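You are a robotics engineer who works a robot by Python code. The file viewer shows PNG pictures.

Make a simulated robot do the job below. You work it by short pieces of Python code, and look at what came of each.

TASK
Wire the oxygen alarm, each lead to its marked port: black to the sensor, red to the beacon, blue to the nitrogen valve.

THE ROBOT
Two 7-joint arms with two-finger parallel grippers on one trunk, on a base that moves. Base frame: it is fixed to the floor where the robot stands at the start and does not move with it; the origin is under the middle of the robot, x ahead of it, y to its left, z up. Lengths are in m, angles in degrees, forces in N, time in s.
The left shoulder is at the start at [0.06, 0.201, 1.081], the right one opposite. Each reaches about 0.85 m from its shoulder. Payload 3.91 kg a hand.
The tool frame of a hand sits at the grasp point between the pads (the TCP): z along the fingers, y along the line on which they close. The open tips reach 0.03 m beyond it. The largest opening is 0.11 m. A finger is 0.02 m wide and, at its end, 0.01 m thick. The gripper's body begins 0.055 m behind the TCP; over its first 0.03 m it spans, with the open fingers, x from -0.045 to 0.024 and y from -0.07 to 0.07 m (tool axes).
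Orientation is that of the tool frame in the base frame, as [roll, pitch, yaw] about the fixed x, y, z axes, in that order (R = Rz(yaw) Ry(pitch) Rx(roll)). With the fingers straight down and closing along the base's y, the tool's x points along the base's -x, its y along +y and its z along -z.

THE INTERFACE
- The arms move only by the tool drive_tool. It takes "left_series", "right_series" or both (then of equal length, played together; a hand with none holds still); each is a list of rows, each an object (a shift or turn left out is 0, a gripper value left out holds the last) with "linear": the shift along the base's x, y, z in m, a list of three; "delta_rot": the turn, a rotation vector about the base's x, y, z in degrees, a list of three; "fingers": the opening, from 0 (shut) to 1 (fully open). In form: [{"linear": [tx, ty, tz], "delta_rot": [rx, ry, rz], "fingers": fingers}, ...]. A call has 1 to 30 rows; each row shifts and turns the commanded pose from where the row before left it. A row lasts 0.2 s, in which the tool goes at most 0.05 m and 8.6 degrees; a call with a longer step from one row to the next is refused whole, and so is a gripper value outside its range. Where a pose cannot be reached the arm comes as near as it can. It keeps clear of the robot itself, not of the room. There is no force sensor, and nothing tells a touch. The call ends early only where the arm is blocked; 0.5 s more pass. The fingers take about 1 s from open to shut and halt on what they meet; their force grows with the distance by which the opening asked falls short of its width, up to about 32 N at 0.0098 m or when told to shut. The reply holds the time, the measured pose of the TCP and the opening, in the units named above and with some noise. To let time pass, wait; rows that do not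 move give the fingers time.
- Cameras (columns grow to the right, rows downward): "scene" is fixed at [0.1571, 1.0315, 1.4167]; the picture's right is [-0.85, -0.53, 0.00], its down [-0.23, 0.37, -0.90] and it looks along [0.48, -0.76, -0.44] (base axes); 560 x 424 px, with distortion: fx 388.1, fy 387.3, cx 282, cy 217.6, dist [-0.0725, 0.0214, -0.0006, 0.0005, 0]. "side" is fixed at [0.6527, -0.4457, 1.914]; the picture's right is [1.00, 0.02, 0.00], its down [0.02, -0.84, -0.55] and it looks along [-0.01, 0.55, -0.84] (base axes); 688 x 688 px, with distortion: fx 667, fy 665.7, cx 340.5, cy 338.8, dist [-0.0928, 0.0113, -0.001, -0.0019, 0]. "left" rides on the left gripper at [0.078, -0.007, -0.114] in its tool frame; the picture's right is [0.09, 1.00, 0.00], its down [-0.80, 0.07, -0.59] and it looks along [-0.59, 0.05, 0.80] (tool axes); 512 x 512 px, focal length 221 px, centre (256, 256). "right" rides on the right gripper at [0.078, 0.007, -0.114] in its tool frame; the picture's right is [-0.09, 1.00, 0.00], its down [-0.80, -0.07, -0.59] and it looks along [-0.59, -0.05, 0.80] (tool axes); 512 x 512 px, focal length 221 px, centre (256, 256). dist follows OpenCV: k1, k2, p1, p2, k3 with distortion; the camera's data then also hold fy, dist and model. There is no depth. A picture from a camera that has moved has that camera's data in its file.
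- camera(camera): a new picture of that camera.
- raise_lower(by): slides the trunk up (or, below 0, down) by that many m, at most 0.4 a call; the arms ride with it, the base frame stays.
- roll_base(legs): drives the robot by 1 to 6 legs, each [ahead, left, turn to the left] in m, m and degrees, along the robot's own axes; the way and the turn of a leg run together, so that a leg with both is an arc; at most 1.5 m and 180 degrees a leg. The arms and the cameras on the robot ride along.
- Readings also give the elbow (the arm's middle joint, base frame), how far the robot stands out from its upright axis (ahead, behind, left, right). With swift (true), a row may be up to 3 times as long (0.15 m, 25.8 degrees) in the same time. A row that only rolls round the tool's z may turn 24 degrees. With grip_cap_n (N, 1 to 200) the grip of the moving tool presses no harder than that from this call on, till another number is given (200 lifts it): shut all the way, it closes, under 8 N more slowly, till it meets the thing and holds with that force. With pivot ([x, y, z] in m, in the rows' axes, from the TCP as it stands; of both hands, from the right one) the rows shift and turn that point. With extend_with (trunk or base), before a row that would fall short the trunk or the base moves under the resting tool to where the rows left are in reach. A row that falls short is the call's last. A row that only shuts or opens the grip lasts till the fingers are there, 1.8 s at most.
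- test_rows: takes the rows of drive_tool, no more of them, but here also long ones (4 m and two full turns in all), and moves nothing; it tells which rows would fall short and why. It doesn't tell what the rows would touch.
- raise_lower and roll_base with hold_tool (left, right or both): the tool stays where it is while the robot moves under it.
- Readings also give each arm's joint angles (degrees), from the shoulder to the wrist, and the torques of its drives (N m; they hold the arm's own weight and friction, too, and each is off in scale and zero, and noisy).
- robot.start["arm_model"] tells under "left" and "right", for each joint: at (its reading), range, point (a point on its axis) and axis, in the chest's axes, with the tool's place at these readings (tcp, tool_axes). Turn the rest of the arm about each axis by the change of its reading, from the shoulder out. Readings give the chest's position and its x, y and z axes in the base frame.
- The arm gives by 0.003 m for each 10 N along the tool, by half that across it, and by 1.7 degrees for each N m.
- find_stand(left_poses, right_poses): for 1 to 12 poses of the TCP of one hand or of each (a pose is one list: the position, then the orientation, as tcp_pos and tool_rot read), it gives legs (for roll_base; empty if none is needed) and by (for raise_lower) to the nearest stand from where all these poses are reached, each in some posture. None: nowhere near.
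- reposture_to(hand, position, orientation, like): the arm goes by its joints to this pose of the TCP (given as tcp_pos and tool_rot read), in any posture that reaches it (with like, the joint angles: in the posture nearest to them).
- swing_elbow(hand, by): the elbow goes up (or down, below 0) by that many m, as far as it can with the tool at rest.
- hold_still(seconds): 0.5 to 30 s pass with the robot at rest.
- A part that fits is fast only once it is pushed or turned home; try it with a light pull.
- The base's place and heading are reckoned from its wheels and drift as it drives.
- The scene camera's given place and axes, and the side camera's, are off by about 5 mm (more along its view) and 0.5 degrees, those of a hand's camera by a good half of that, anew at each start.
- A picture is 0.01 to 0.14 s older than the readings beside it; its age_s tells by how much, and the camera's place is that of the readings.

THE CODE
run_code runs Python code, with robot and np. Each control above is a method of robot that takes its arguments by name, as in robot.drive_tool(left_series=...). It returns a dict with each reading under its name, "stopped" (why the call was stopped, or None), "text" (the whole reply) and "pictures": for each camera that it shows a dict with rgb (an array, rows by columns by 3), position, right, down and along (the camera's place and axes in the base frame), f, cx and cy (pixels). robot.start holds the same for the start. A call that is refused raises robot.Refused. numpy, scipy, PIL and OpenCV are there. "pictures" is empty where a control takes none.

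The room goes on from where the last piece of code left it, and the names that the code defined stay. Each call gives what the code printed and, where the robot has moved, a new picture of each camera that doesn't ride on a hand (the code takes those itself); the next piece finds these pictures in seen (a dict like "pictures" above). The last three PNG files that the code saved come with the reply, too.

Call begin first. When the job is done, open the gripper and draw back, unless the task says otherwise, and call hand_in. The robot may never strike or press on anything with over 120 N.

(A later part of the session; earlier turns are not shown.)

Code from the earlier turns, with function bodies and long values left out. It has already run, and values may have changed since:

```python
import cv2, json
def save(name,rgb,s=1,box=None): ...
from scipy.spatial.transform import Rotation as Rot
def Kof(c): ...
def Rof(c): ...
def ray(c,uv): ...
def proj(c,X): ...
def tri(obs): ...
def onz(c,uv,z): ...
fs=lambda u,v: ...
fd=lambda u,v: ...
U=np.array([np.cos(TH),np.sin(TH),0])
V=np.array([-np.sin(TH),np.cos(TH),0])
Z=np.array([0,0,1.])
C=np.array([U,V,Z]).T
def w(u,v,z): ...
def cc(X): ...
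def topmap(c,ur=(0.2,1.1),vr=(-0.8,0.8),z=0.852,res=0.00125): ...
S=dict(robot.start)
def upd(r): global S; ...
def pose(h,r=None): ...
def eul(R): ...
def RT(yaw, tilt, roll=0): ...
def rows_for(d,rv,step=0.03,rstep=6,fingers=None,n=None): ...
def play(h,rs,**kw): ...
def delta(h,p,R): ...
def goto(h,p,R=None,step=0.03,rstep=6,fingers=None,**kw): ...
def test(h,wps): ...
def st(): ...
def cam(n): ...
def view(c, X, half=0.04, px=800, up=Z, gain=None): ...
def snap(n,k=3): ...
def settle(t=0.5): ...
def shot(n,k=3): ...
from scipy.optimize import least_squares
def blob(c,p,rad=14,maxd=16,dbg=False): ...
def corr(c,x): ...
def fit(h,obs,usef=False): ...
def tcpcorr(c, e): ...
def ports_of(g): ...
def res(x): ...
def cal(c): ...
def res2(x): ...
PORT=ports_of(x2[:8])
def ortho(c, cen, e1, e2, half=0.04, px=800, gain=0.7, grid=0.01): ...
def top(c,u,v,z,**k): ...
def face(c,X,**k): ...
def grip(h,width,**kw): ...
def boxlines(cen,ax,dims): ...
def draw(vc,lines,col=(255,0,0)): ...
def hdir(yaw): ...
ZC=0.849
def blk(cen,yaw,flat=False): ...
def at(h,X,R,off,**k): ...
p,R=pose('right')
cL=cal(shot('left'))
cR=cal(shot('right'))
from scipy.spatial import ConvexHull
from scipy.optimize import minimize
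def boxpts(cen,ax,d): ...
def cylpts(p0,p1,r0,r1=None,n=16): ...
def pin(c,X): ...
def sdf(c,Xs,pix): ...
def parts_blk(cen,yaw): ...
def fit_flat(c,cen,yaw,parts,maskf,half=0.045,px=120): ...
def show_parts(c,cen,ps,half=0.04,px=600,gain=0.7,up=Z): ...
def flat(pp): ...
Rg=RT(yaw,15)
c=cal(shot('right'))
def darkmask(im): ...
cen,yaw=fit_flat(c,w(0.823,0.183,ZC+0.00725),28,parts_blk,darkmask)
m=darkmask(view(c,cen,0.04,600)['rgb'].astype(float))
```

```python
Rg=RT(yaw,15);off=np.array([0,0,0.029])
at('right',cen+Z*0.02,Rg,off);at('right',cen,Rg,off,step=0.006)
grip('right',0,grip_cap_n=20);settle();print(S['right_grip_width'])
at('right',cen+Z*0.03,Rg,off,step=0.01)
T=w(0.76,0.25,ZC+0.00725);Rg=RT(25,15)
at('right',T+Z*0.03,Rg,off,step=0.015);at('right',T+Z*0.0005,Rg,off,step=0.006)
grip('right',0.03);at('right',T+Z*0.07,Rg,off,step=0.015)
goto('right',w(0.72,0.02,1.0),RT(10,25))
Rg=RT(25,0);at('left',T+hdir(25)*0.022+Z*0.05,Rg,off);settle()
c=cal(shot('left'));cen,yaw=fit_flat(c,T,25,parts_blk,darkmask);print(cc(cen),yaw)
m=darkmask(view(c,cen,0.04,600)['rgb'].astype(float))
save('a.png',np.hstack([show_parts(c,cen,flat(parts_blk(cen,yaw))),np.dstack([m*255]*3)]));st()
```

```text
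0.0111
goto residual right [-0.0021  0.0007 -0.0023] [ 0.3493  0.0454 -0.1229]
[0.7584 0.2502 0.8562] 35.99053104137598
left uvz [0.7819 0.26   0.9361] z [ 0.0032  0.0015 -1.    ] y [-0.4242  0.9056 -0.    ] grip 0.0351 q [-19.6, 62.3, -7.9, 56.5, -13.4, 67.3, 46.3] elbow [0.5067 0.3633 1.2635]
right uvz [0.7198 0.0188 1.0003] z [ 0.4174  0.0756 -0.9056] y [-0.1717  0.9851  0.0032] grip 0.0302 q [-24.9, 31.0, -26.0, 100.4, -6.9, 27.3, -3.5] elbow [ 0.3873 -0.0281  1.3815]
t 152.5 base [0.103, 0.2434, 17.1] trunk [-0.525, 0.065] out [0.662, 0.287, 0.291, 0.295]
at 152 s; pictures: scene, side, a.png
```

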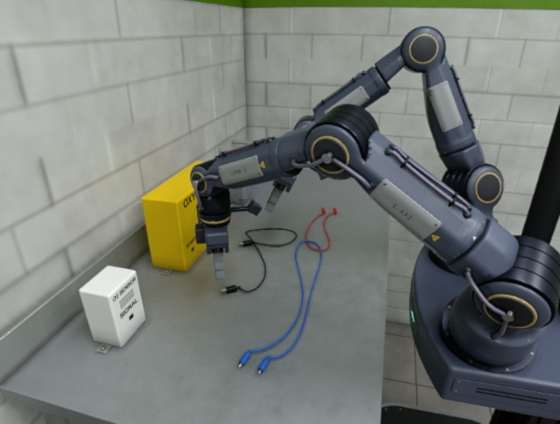

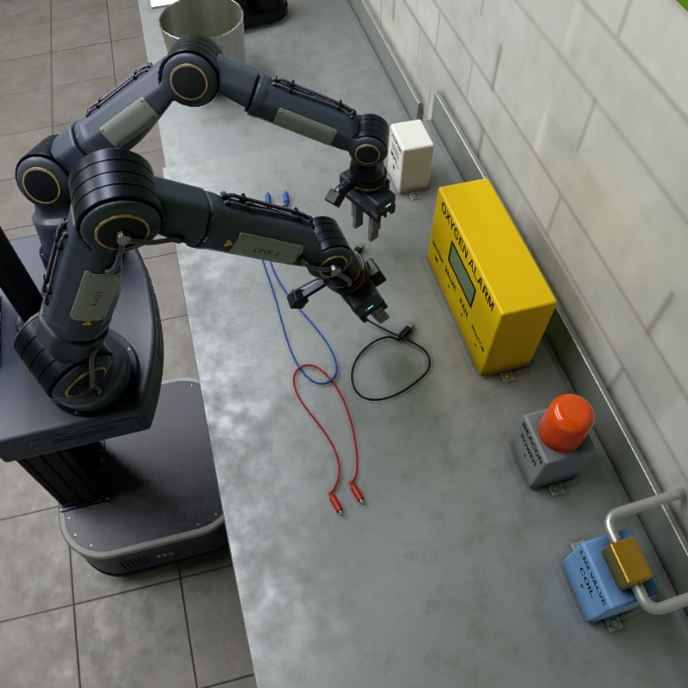

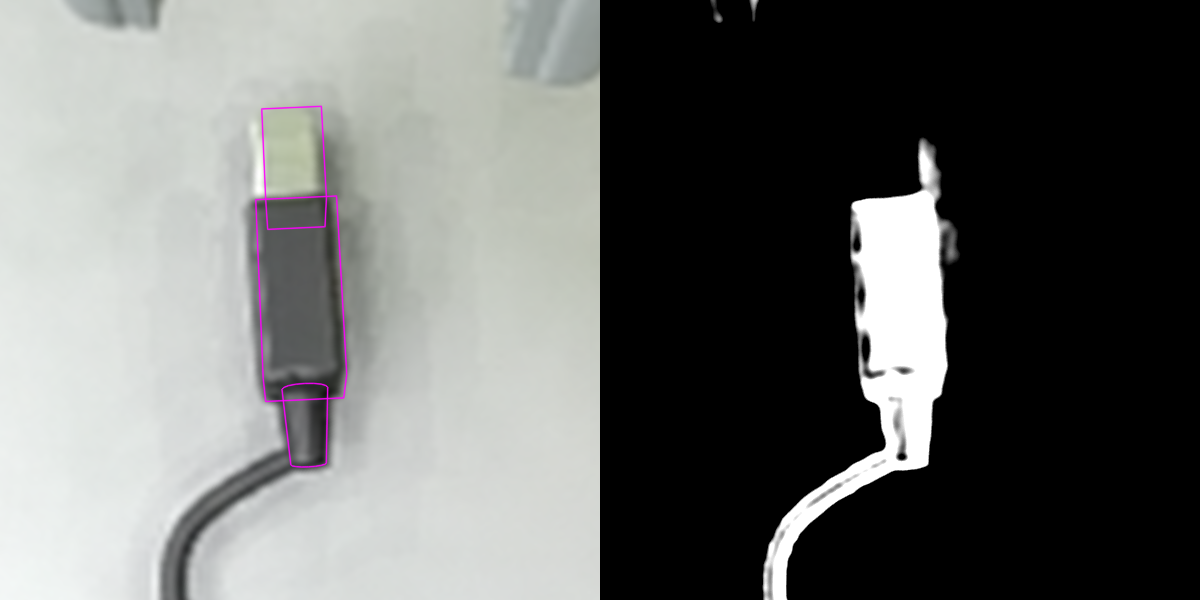

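```python
def fine(h,p,R=None,tol=0.0003,n=3):
    for i in range(n):
        d,rv=delta(h,p,R)
        if np.linalg.norm(d)<tol and np.linalg.norm(rv)<0.25: break
        play(h,rows_for(d,rv,step=0.003))
    d,rv=delta(h,p,R);return np.round(cc(d)*1000,2),np.round(rv,2)
yaw=37;cen=cen+np.cross(Z,hdir(yaw))*0.0004
Rg=RT(yaw,0);G=cen+hdir(yaw)*0.0238;G[2]=ZC+0.003+0.03
goto('left',G+Z*0.02,Rg,fingers=0.024/0.11);fine('left',G+Z*0.02,Rg)
goto('left',G,Rg,step=0.005);print(fine('left',G,Rg));settle()
c=cal(shot('left'));cen2,yaw2=fit_flat(c,cen,yaw,parts_blk,darkmask);print(cc(cen2),yaw2)
p,R=pose('left');print('plug in tool',R.T@(cen2-p))
save('a.png',show_parts(c,cen,flat(parts_blk(cen2,yaw2))))
```

```text
(array([ 0.46, -0.01, -0.5 ]), array([0.12, 0.16, 0.2 ]))
[0.7597 0.2491 0.8562] 29.14399409559691
plug in tool [ 0.0231 -0.0023  0.0262]
at 158 s; pictures: scene, side, a.png
```

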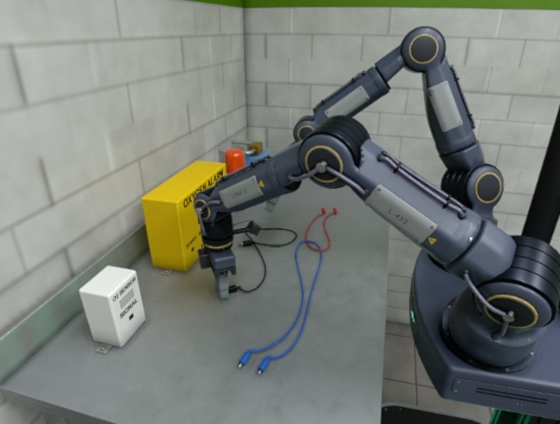

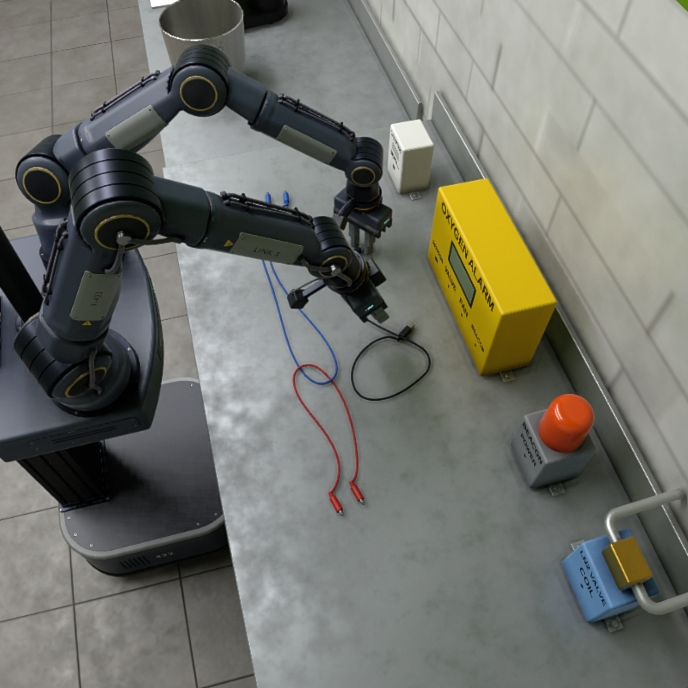

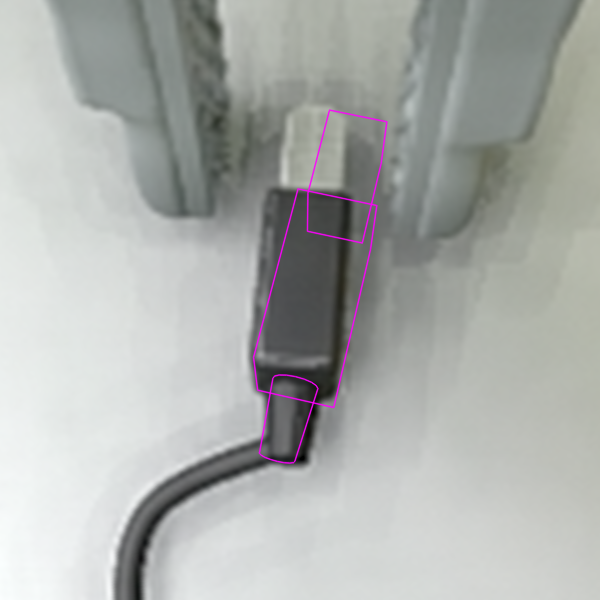

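```python
grip('left',0,grip_cap_n=200);settle();print(S['left_grip_width'])
offL=np.array([0.0233,0,0.0262])
p,R=pose('left');goto('left',p+Z*0.04,None,step=0.01)
H=w(0.73,0.22,0.96)
at('left',H,RT(0,0,-45),offL,step=0.02,rstep=4);fine('left',H-RT(0,0,-45)@offL,RT(0,0,-45));settle()
offB=np.array([-0.0034,0,0.0239])
Rb=RT(0,30,45)
test('right',[(H-Rb@offB-Rb[:,2]*0.06,Rb),(H-Rb@offB-Rb[:,2]*0.03,Rb),(H-Rb@offB,Rb)])
at('right',H-Rb[:,2]*0.06,Rb,offB,fingers=0.03/0.11);settle();st()
cL=cal(shot('left'));cR=cal(shot('right'))
def blk3(cen,a,wd):
    # a: tip direction, wd: wide direction
    ax=[a,np.cross(wd,a),wd]
    return [boxpts(cen,ax,(0.0243,0.0108,0.0143)),cylpts(cen-a*0.012,cen-a*0.022,0.003,0.0023),boxpts(cen+a*0.0187,ax,(0.013,0.008,0.012))]
p,R=pose('left');ps=blk3(p+R@offL,-R[:,0],R[:,2])
save('a.png',np.hstack([show_parts(c_,p+R@offL,ps) for c_ in(cL,cR)]))
```

```text
0.0068
every row is in reach
left uvz [0.7543 0.2389 0.9773] z [ 0.     -0.7022 -0.712 ] y [ 0.0025  0.712  -0.7022] grip 0.0068 q [9.8, 54.4, 25.0, 71.9, 5.4, 54.3, 1.4] elbow [0.4984 0.5156 1.2491]
right uvz [0.6839 0.1697 1.0107] z [ 0.501   0.6086 -0.6153] y [0.0054 0.7088 0.7054] grip 0.0302 q [14.5, 34.1, 30.5, 113.6, 30.6, 1.9, -16.8] elbow [ 0.4122 -0.1384  1.3275]
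t 170.2 base [0.103, 0.2434, 17.1] trunk [-0.525, 0.065] out [0.631, 0.287, 0.391, 0.417]
at 170 s; pictures: scene, side, a.png
```

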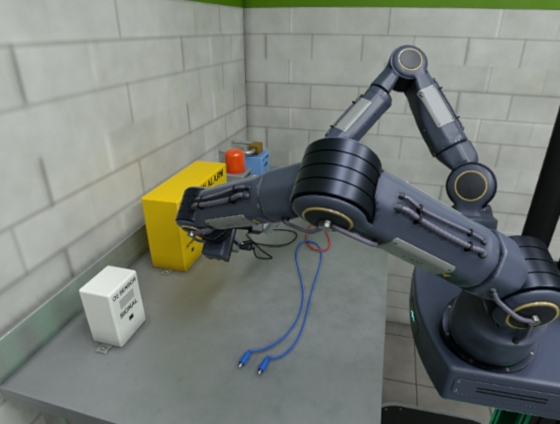

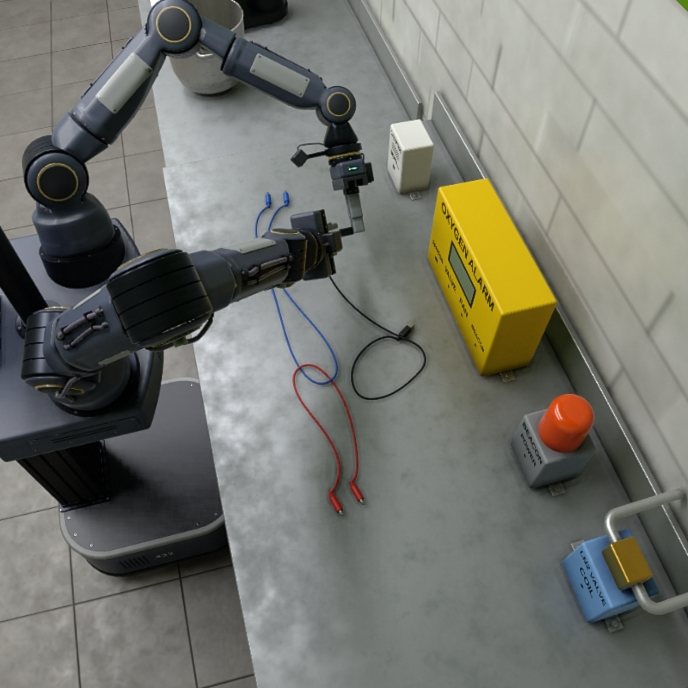

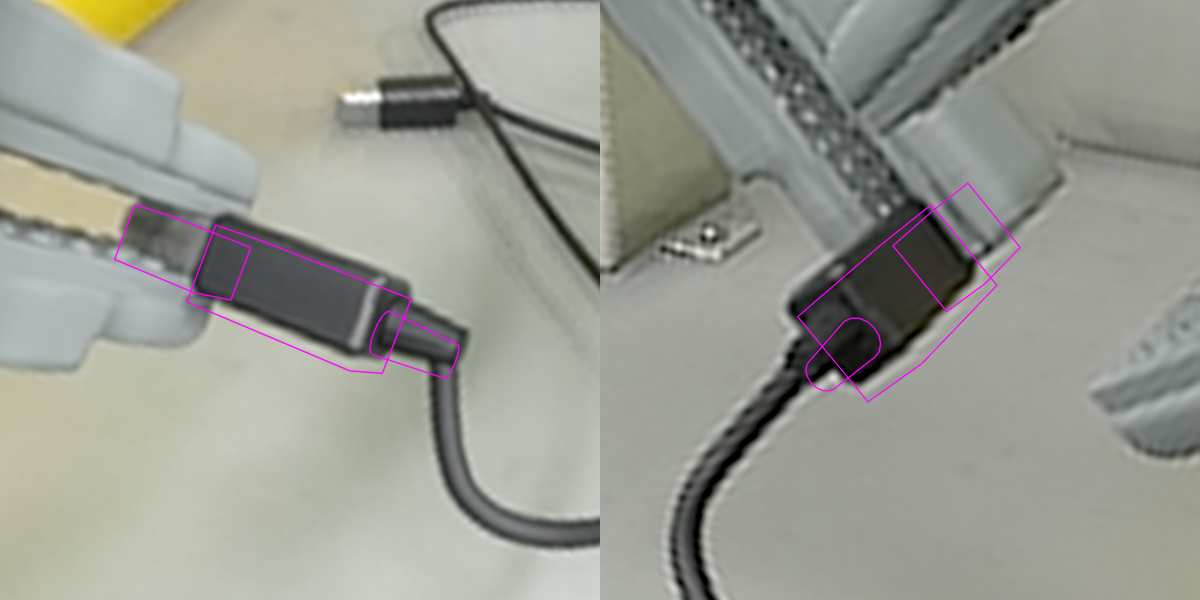

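```python
def absmask(th):
    return lambda im: np.clip((th-im.mean(-1))/20+0.5,0,1)
def fit3(cs,masks,cen,Rp,parts,half=0.04,px=110,sig=(0.003,6),sh=0.001):
    # Rp columns: tip direction, narrow, wide.  Each view but the first may be off by about sh.
    vcs=[view(c,cen,half,px) for c in cs];ms=[mf(v['rgb'].astype(float)).ravel() for v,mf in zip(vcs,masks)]
    pix=np.stack(np.meshgrid(np.arange(px),np.arange(px)),-1).reshape(-1,2).astype(float)
    def unpack(x): return cen+x[:3]*0.001,Rot.from_rotvec(np.radians(x[3:6])).as_matrix()@Rp
    def cost(x,s):
        c_,R_=unpack(x);t=0
        for i,(vc,m) in enumerate(zip(vcs,ms)):
            e=np.zeros(3) if i==0 else (x[4+2*i]*vc['right']+x[5+2*i]*vc['down'])*0.001
            d=np.min([sdf(vc,P_+e,pix) for P_ in parts(c_,R_)],0)
            t-=((1/(1+np.exp(np.clip(d/s,-30,30))))*(m-0.5)).sum()
        return t+((x[:3]*0.001/sig[0])**2).sum()*0.5+((x[3:6]/sig[1])**2).sum()*0.5+((x[6:]*0.001/sh)**2).sum()*0.5
    x=np.zeros(4+2*len(cs))
    for s in(1.,0.4): x=minimize(cost,x,args=(s,),method='BFGS',options={'eps':0.01,'maxiter':40}).x
    return (*unpack(x),x)
pb=lambda c_,R_:blk3(c_,R_[:,0],R_[:,2])[:2]
at('right',H-Rb[:,2]*0.03+w(0,0.002,0.002),Rb,offB);settle()
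cL=cal(shot('left'));cR=cal(shot('right'))
p,R=pose('left');Rp=np.array([-R[:,0],np.cross(R[:,2],-R[:,0]),R[:,2]]).T
mk=[absmask(55),absmask(75)]
ce,Rq,x=fit3([cR,cL],mk,p+R@offL,Rp,pb);print(x,cc(ce),C.T@Rq)
ps=blk3(ce,Rq[:,0],Rq[:,2])
save('a.png',np.vstack([np.hstack([show_parts(c_,ce,ps) for c_ in(cR,cL)]),np.hstack([np.dstack([m_(view(c_,ce,0.04,600)['rgb'].astype(float))*255]*3) for c_,m_ in zip((cR,cL),mk)])]))
```

```text
[-1.8401  1.5648  3.9177 -0.3164 -0.5761 -0.0248  0.2372 -0.4615] [0.7297 0.2226 0.9625] [[ 0.9999 -0.0084  0.0054]
 [-0.0021 -0.7062 -0.708 ]
 [ 0.0098  0.7079 -0.7062]]
at 171 s; pictures: scene, side, a.png
```

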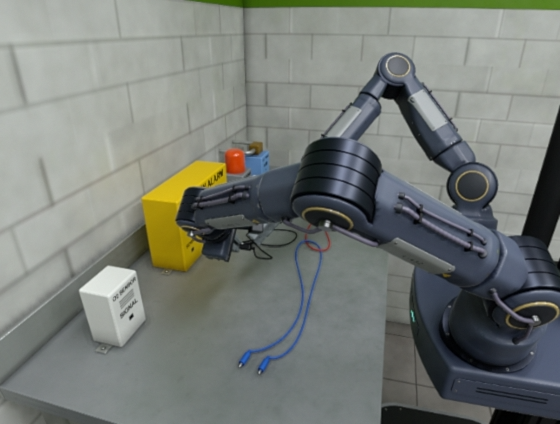

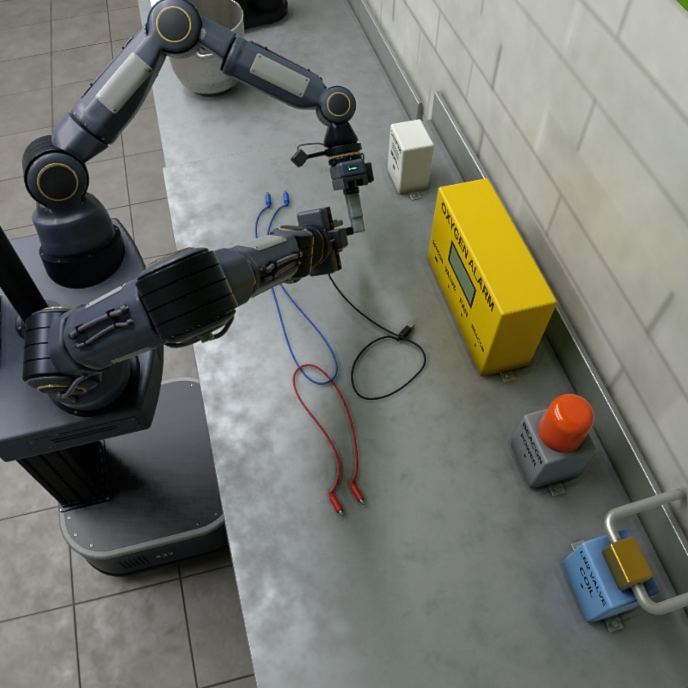

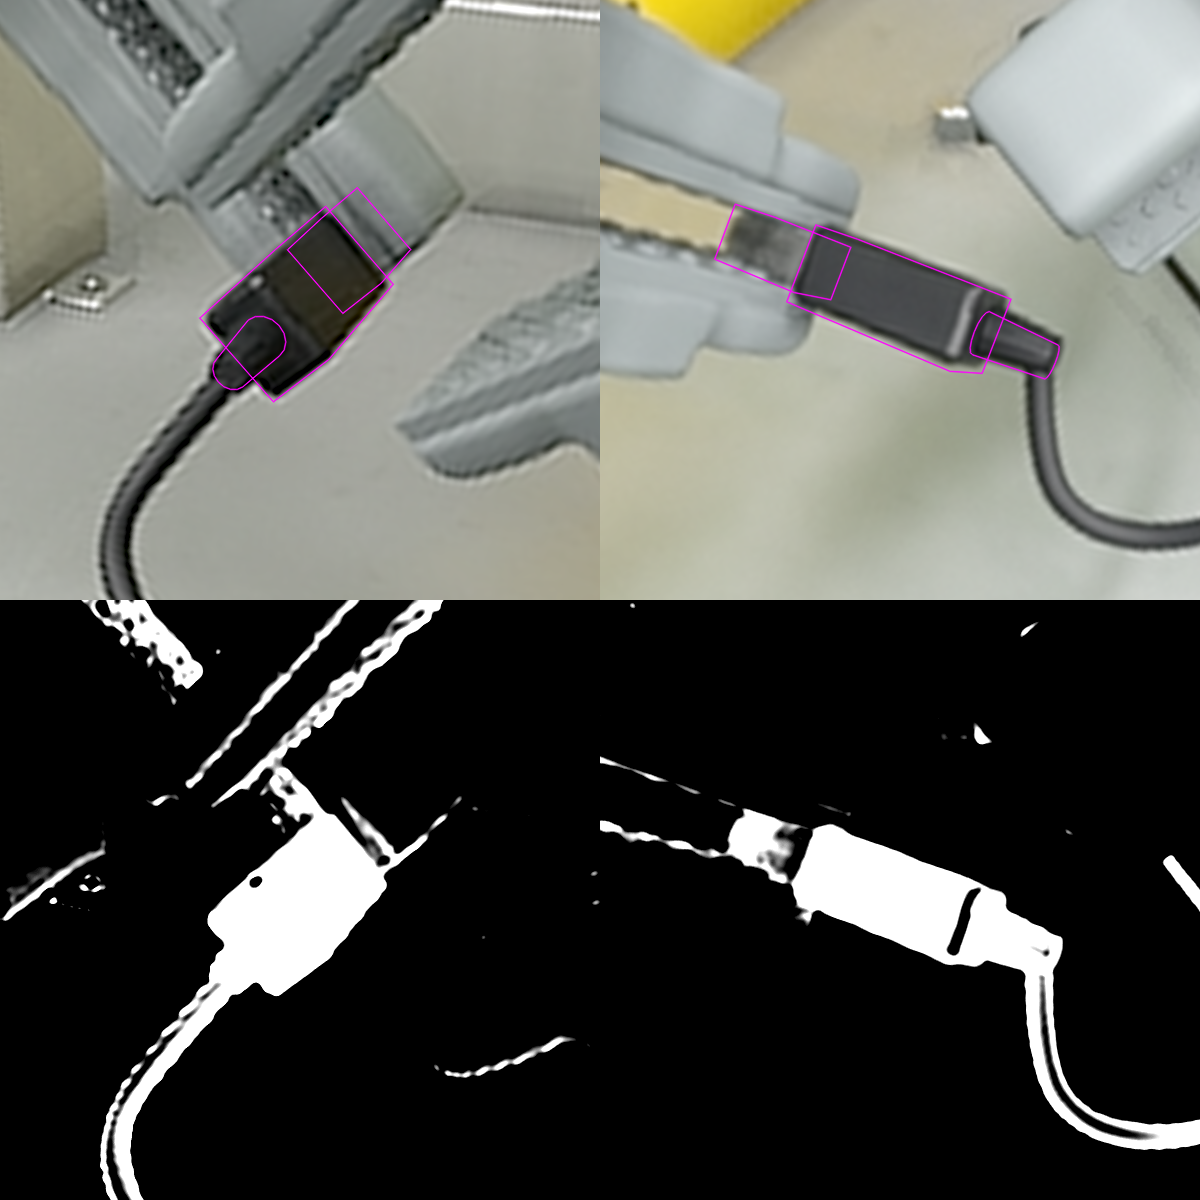

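```python
at('right',ce,Rb,offB,step=0.005);print(fine('right',ce-Rb@offB,Rb));settle()
cL=cal(shot('left'));cR=cal(shot('right'))
ce2,Rq2,x=fit3([cR,cL],mk,ce,Rq,pb);print(x)
p,R=pose('right');print(R.T@(ce2-p),R.T@Rq2)
ps=blk3(ce2,Rq2[:,0],Rq2[:,2])
save('a.png',np.hstack([show_parts(cR,ce2,ps,up=-R[:,2]),show_parts(cL,ce2,ps)]));st()
```

```text
(array([-1.26, -0.2 ,  0.16]), array([ 0.01,  0.09, -0.31]))
[ -4.3807  -3.9849   4.6451   8.1842 -13.7472  -3.8434   3.1626   6.1866]
[-0.0006  0.0012  0.016 ] [[-0.9559 -0.2735 -0.107 ]
 [ 0.1342 -0.0826 -0.9875]
 [ 0.2612 -0.9583  0.1157]]
left uvz [0.7544 0.239  0.9773] z [ 0.     -0.7022 -0.712 ] y [ 0.0025  0.712  -0.7022] grip 0.0068 q [9.8, 54.4, 25.0, 72.0, 5.4, 54.3, 1.3] elbow [0.4981 0.5143 1.2505]
right uvz [0.716  0.2096 0.9759] z [ 0.4976  0.6146 -0.6121] y [-0.0048  0.7076  0.7066] grip 0.0302 q [8.7, 44.7, 27.8, 106.1, 29.5, -2.0, -17.4] elbow [ 0.4647 -0.1143  1.2964]
t 175.3 base [0.103, 0.2434, 17.1] trunk [-0.525, 0.065] out [0.631, 0.287, 0.392, 0.393]
at 175 s; pictures: scene, side, a.png
```

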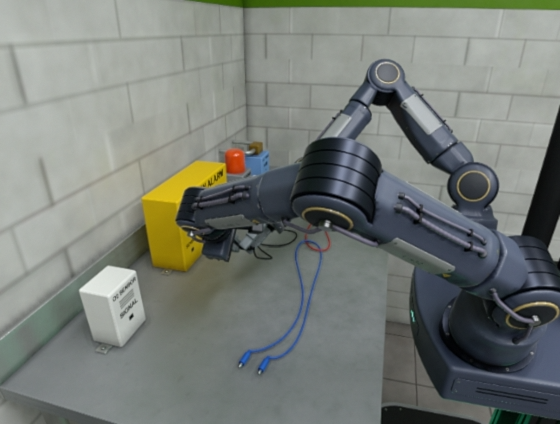

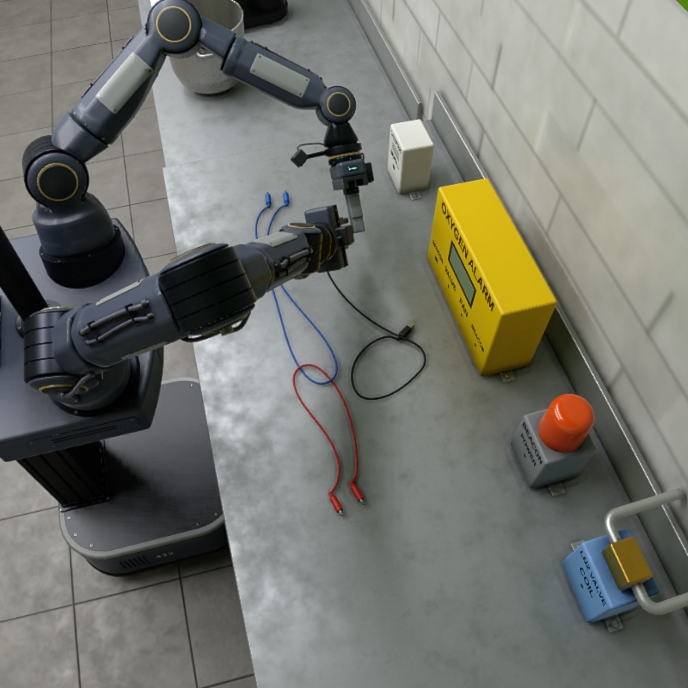

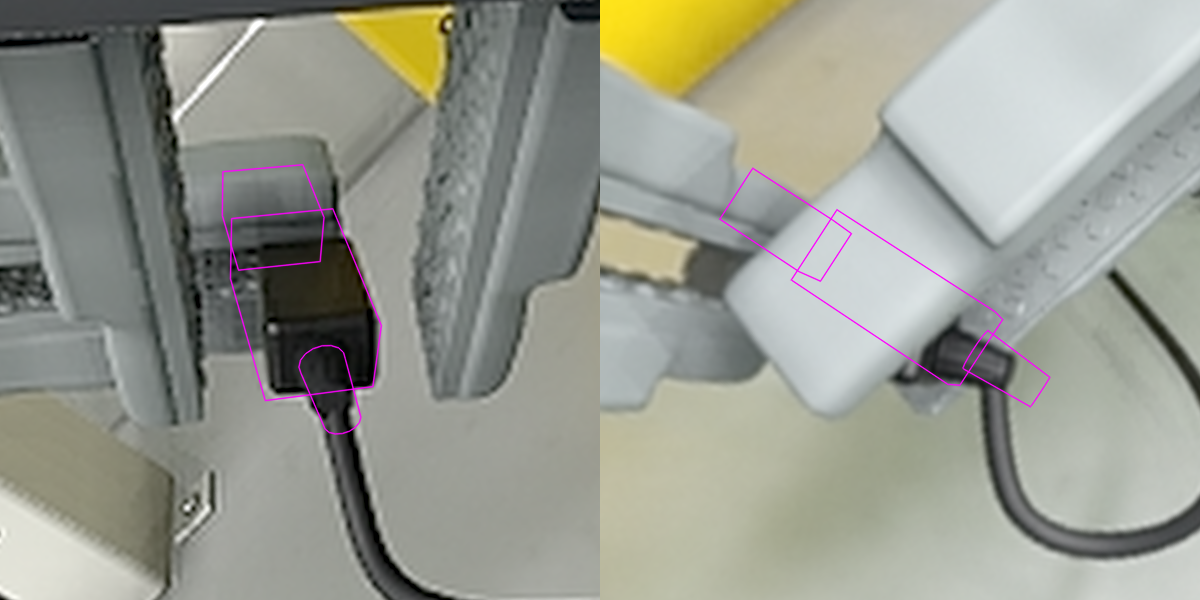

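```python
def nudge(h,d,rv=(0,0,0),n=1,**kw):
    r=play(h,rows_for(np.array(d,float),np.array(rv,float),n=n),**kw);return r
p0,_=pose('right');nudge('right',-U*0.002);print(cc(pose('right')[0]-p0)*1000)
grip('right',0,grip_cap_n=25);settle();print(S['right_grip_width'],S['left_grip_width'])
cR0=cal(shot('right'))
p,R=pose('right');print('plug in right',R.T@(ce-p))
grip('left',0.03)
p,R=pose('left');goto('left',p-R[:,2]*0.06+U*0.005,None,step=0.01)
grip('right',0,grip_cap_n=200);settle()
cL=cal(shot('left'));cR=cal(shot('right'))
p,R=pose('right');print(S['right_grip_width'])
RpT=np.array([[-0.866,0,0.5],[0.5,0,0.866],[0,1,0]]).T
RpT[:,1]=np.cross(RpT[:,2],RpT[:,0])
ps=blk3(p+R@offB,R@RpT[:,0],R@RpT[:,2])
save('a.png',np.hstack([show_parts(cR,ce,ps,up=-R[:,2]),show_parts(cL,ce,ps)]));st()
```

```text
[-2.1668 -0.5958  0.5   ]
0.0139 0.0068
plug in right [-0.0039  0.0002  0.025 ]
0.0139
left uvz [0.7584 0.2821 1.0213] z [-0.0025 -0.7021 -0.712 ] y [ 0.0025  0.712  -0.7022] grip 0.0299 q [12.4, 50.0, 25.3, 68.7, 6.1, 62.6, 1.0] elbow [0.4802 0.5321 1.269 ]
right uvz [0.714  0.2087 0.9765] z [ 0.4967  0.6133 -0.6141] y [-0.0004  0.7078  0.7065] grip 0.0139 q [8.5, 44.4, 27.7, 106.5, 29.7, -2.1, -17.2] elbow [ 0.4612 -0.1134  1.2978]
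t 181.0 base [0.103, 0.2434, 17.1] trunk [-0.525, 0.065] out [0.637, 0.287, 0.406, 0.392]
at 181 s; pictures: scene, side, a.png
```

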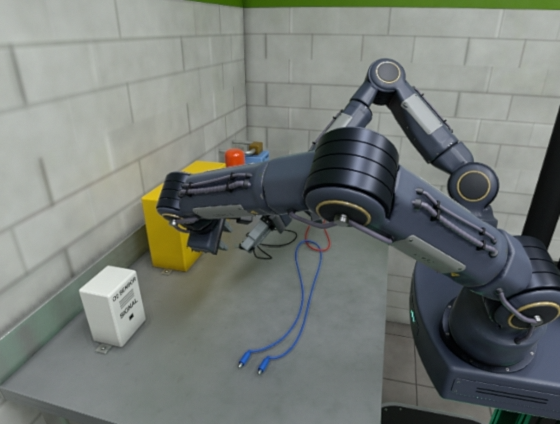

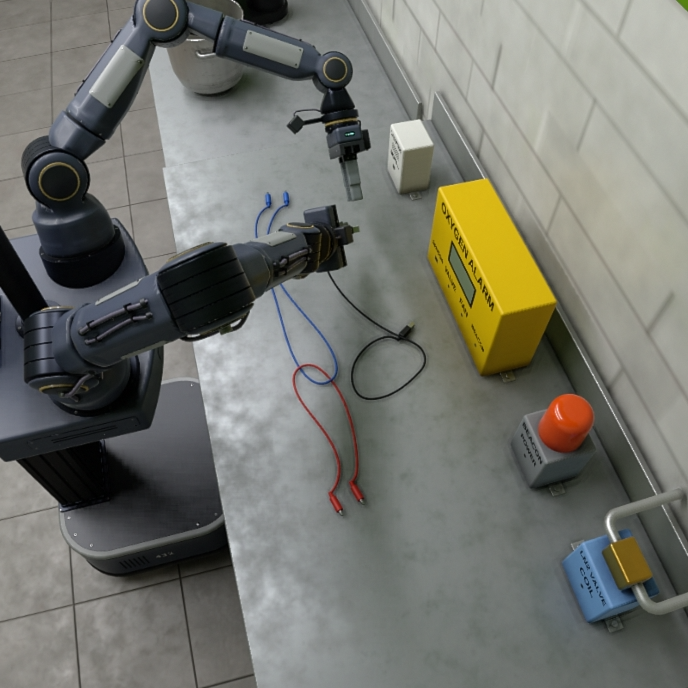

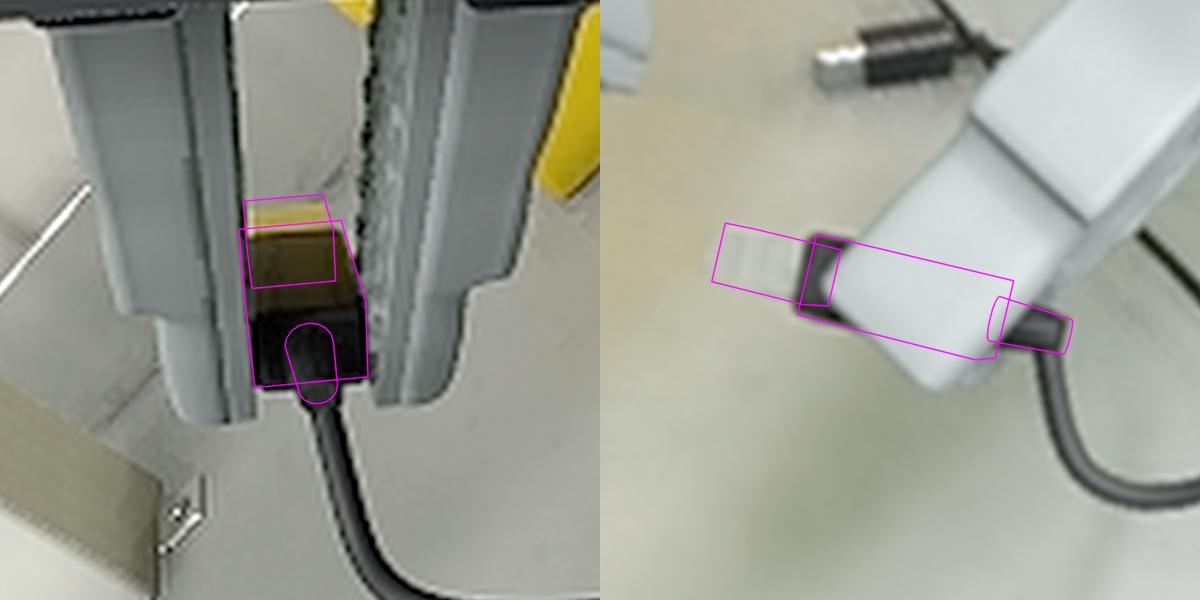

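```python
goto('left',w(0.76,0.38,1.03),RT(-30,25,-15))
offP=np.array([-0.0037,0,0.0248]);dT=np.array([-0.8660,0,0.5])
offTip=offP+dT*0.0252
Ri=RT(0,30)
at('right',w(0.80,0.17,0.93),Ri,offTip,step=0.02,rstep=4);settle()
c1=cal(shot('right'))
at('right',PORT['SENSOR']-U*0.028,Ri,offTip,step=0.01);settle()
c2=cal(shot('right'))
goto('left',w(0.80,0.31,0.96),RT(-55,40),fingers=0.07/0.11)
goto('left',w(0.835,0.26,0.915),RT(-62,42),step=0.015);settle()
cL=cal(shot('left'));st()
for c_ in(c1,c2,cL):
    for k in('SENSOR','VALVE','FAN','BEACON'):
        b=blob(c_,proj(c_,PORT[k])[0])
        if b:
            o,d=ray(c_,b[0]);X=o+d*((PORT[k]-o)@U)/(d@U);print(c_['name'],k,cc(X-PORT[k])*1000)
save('a.png',np.hstack([view(c_,PORT['SENSOR']-U*0.02,0.05,700,gain=0.8)['rgb'] for c_ in(c2,cL)]))
```

```text
left uvz [0.8356 0.2603 0.9148] z [ 0.3098 -0.5901 -0.7455] y [ 0.884   0.4674 -0.0026] grip 0.0698 q [14.6, 64.5, 33.2, 66.7, -19.2, 35.8, -55.6] elbow [0.5229 0.5285 1.1893]
right uvz [0.8301 0.1623 0.9139] z [ 0.4985  0.0052 -0.8669] y [-0.0026  1.      0.0045] grip 0.0139 q [-41.0, 68.5, -44.6, 73.3, 25.1, 26.1, 2.9] elbow [0.4668 0.1507 1.2682]
t 192.7 base [0.103, 0.2434, 17.1] trunk [-0.525, 0.065] out [0.721, 0.287, 0.405, 0.298]
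right SENSOR [0.     0.8905 0.3943]
right VALVE [0.     0.7799 0.3104]
right FAN [0.     0.6928 0.2403]
right BEACON [-0.      0.5734  0.1188]
right VALVE [0.     1.3718 0.3319]
right FAN [-0.      1.4771  0.3448]
right BEACON [0.     1.5645 0.383 ]
left SENSOR [-0.     -0.0968  0.0605]
left FAN [  0.     -50.5102 -22.645 ]
left BEACON [ -0.     -98.7868 -32.1471]
at 193 s; pictures: scene, side, a.png
```

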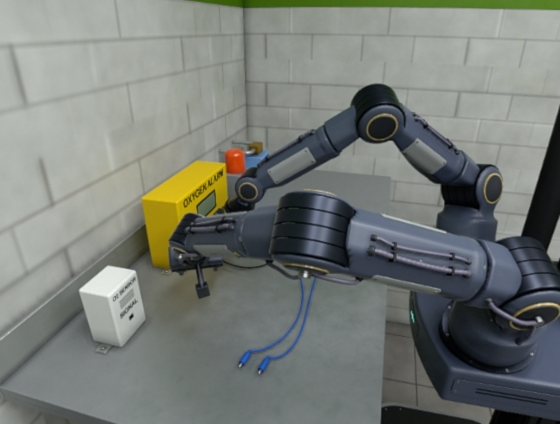

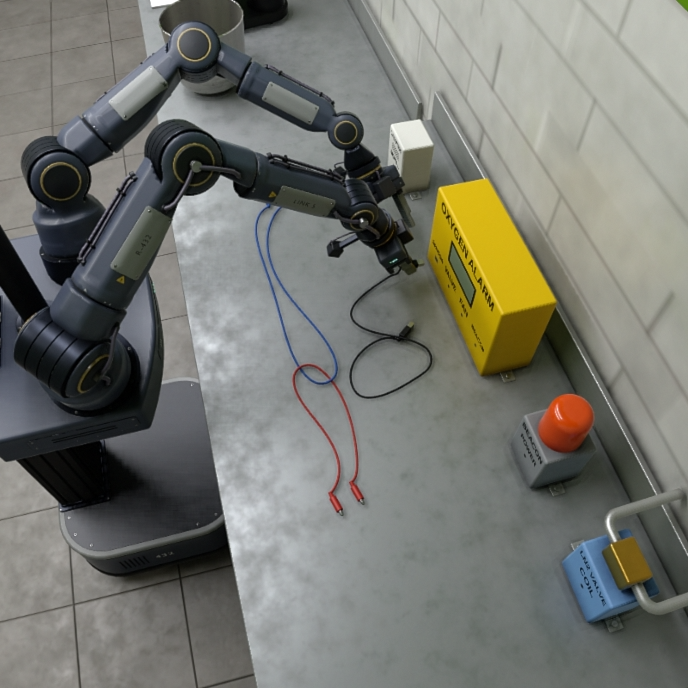

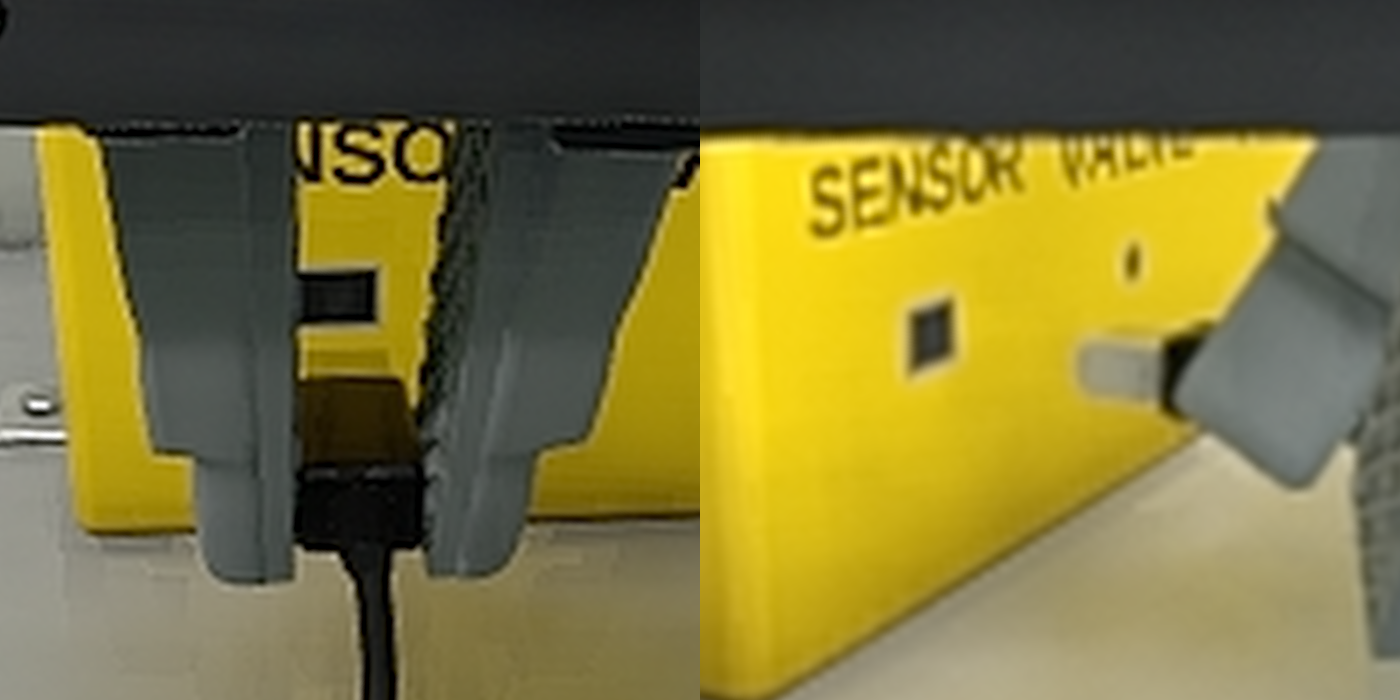

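```python
def anchor(c,keys,maxd=5,verbose=True):
    ob=[]
    for k in keys:
        b=blob(c,proj(c,PORT[k])[0],maxd=maxd)
        if b: ob.append((k,b[0]))
    def r_(x):
        d=corr(c,x);return np.r_[np.ravel([(pin(d,PORT[k])[0]-q)/0.15 for k,q in ob]),x[:3]/0.001,x[3:]/0.002]
    x=least_squares(r_,np.zeros(6),x_scale=0.001).x;d=corr(c,x)
    if verbose: print('anchor',c['name'],[k for k,q in ob],'shift',cc(d['position']-c['position'])*1000,'res',np.round(r_(x)[:-6]*0.15,2))
    return d
def over(c,X,sets,half=0.025,px=700,gain=0.8,up=Z):
    vc=view(c,X,half,px,gain=gain,up=up)
    for ps,col in sets:
        for P_ in ps:
            q=pin(vc,P_);cv2.polylines(vc['rgb'],[np.round(q[ConvexHull(q).vertices]*16).astype(np.int32)],True,col,1,cv2.LINE_AA,4)
    return vc['rgb']
def rectport(X): return [boxpts(X,[U,V,Z],(0.00001,0.0131,0.0092))]
def tip_of(h,off):
    p,R=pose(h);return p+R@off
tgt=PORT['SENSOR']-U*0.009+V*0.0013+Z*0.0003
at('right',tgt,Ri,offTip,step=0.004);print(fine('right',tgt-Ri@offTip,Ri));settle()
aR=anchor(cal(shot('right')),['VALVE','FAN','BEACON']);aL=anchor(cal(shot('left')),['SENSOR','VALVE'])
def ideal_blk(k,s,dv=0,dz=0): return blk3(PORT[k]-U*(s+0.0252)+V*dv+Z*dz,U,V)
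sets=[(rectport(PORT['SENSOR']),(0,255,255)),(ideal_blk('SENSOR',0.009),(255,0,255))]
save('a.png',np.hstack([over(c_,PORT['SENSOR']-U*0.017,sets) for c_ in(aR,aL)]))
```

```text
(array([-0.55, -0.54, -1.08]), array([-0.14, -0.15, -0.3 ]))
anchor right ['VALVE', 'FAN', 'BEACON'] shift [-0.3094 -0.2489 -0.704 ] res [-0.    0.01 -0.01 -0.02  0.01 -0.  ]
anchor left ['SENSOR'] shift [0.0276 0.0089 0.0312] res [0. 0.]
at 196 s; pictures: scene, side, a.png
```

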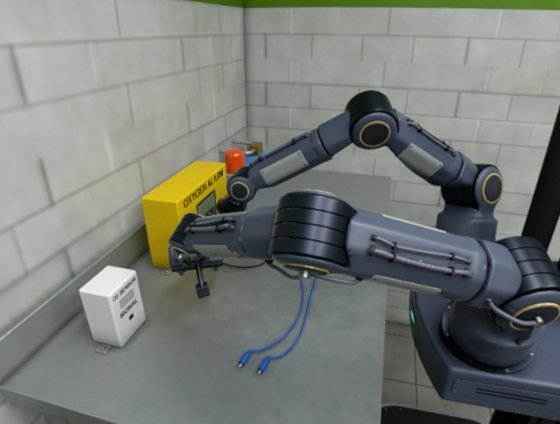

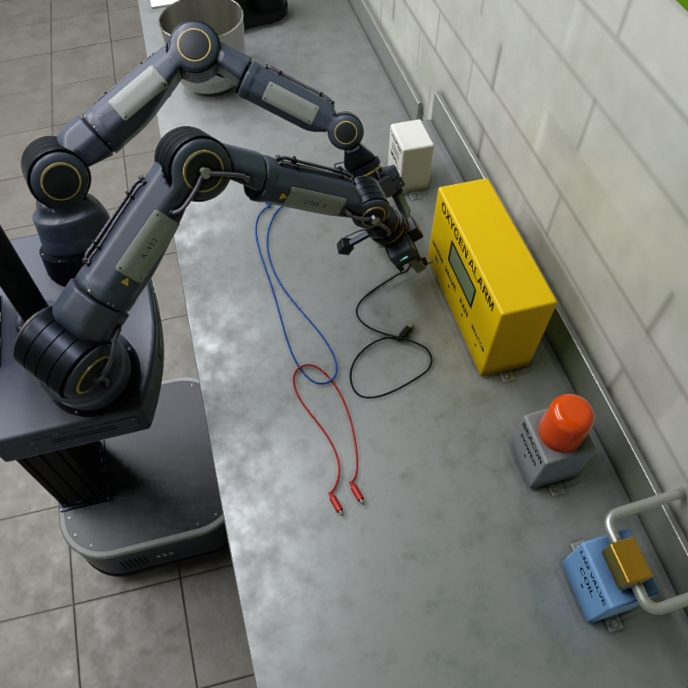

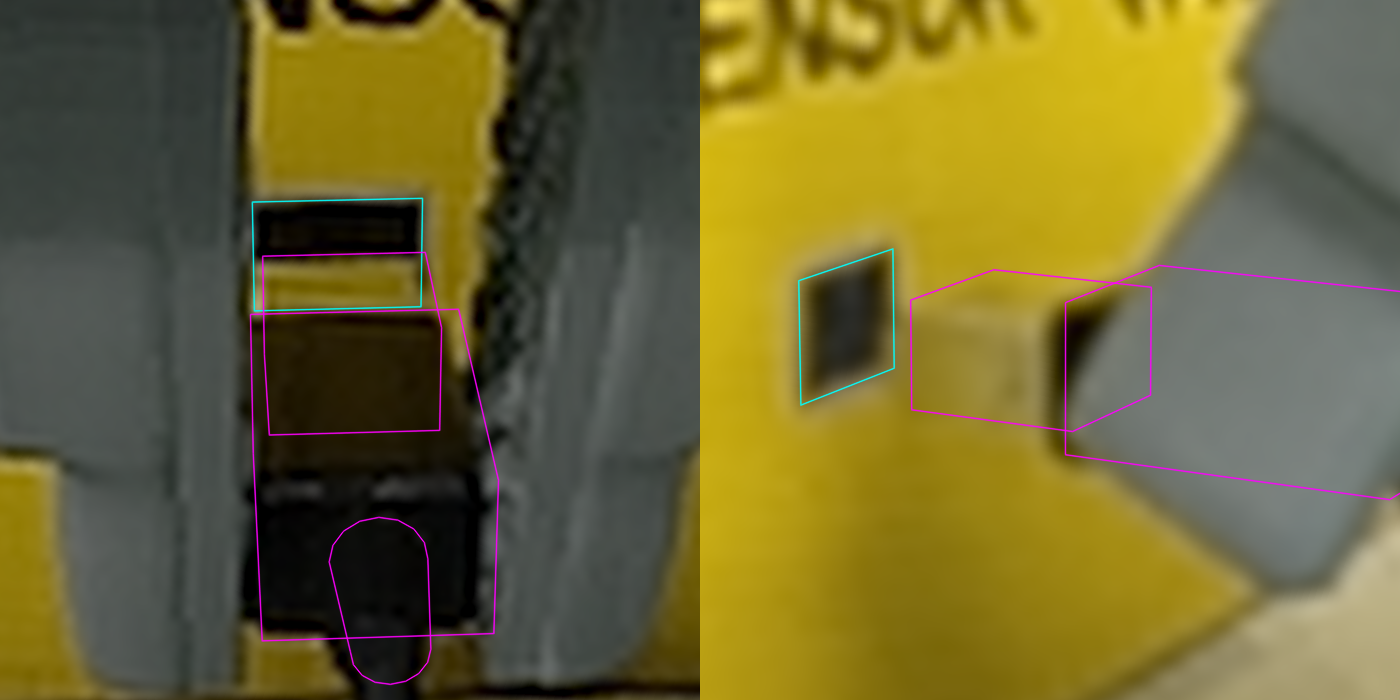

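```python
tipC=(PORT['SENSOR']-U*0.0083+V*0.0008-Z*0.0002-aR['position'])@Rof(aR)
def vis(h,k,keys):
    c=anchor(cal(shot(h)),keys,verbose=False);return cc(c['position']+Rof(c)@tipC-PORT[k])*1000,c
KR=['VALVE','FAN','BEACON']
for i in range(5):
    e,c=vis('right','SENSOR',KR);print('vis',np.round(e,2),'enc',np.round(cc(tip_of('right',offTip)-PORT['SENSOR'])*1000,2),S['right_joint torques'])
    if abs(e[1])<0.15 and abs(e[2])<0.3: break
    nudge('right',w(0.0008,-e[1]*0.001*0.8,-e[2]*0.001*0.8));settle()
e,aR=vis('right','SENSOR',KR);aL=anchor(cal(shot('left')),['SENSOR','VALVE']);print(e)
sets=[(rectport(PORT['SENSOR']),(0,255,255)),(ideal_blk('SENSOR',-e[0]/1000),(255,0,255))]
save('a.png',np.hstack([over(c_,PORT['SENSOR']-U*0.017,sets) for c_ in(aR,aL)]))
```

```text
vis [-8.3  0.8 -0.2] enc [-8.48  2.11  1.21] [-5.71, -19.07, -2.91, -5.58, -0.01, -0.62, 0.01]
vis [-7.95  0.25 -0.11] enc [-8.15  1.49  1.31] [-5.68, -19.27, -2.94, -5.57, -0.04, -0.63, 0.01]
vis [-7.08 -0.42 -0.26] enc [-7.33  0.4   0.51] [-5.86, -19.12, -2.86, -5.65, -0.01, -0.61, -0.01]
vis [-5.96  0.06  0.27] enc [-6.14  0.55  0.77] [-5.7, -19.46, -2.94, -5.51, -0.03, -0.6, 0.04]
anchor left ['SENSOR'] shift [-0.2726 -0.1634 -0.0254] res [-0.01 -0.  ]
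[-5.9656  0.0565  0.2693]
at 199 s; pictures: scene, side, a.png
```

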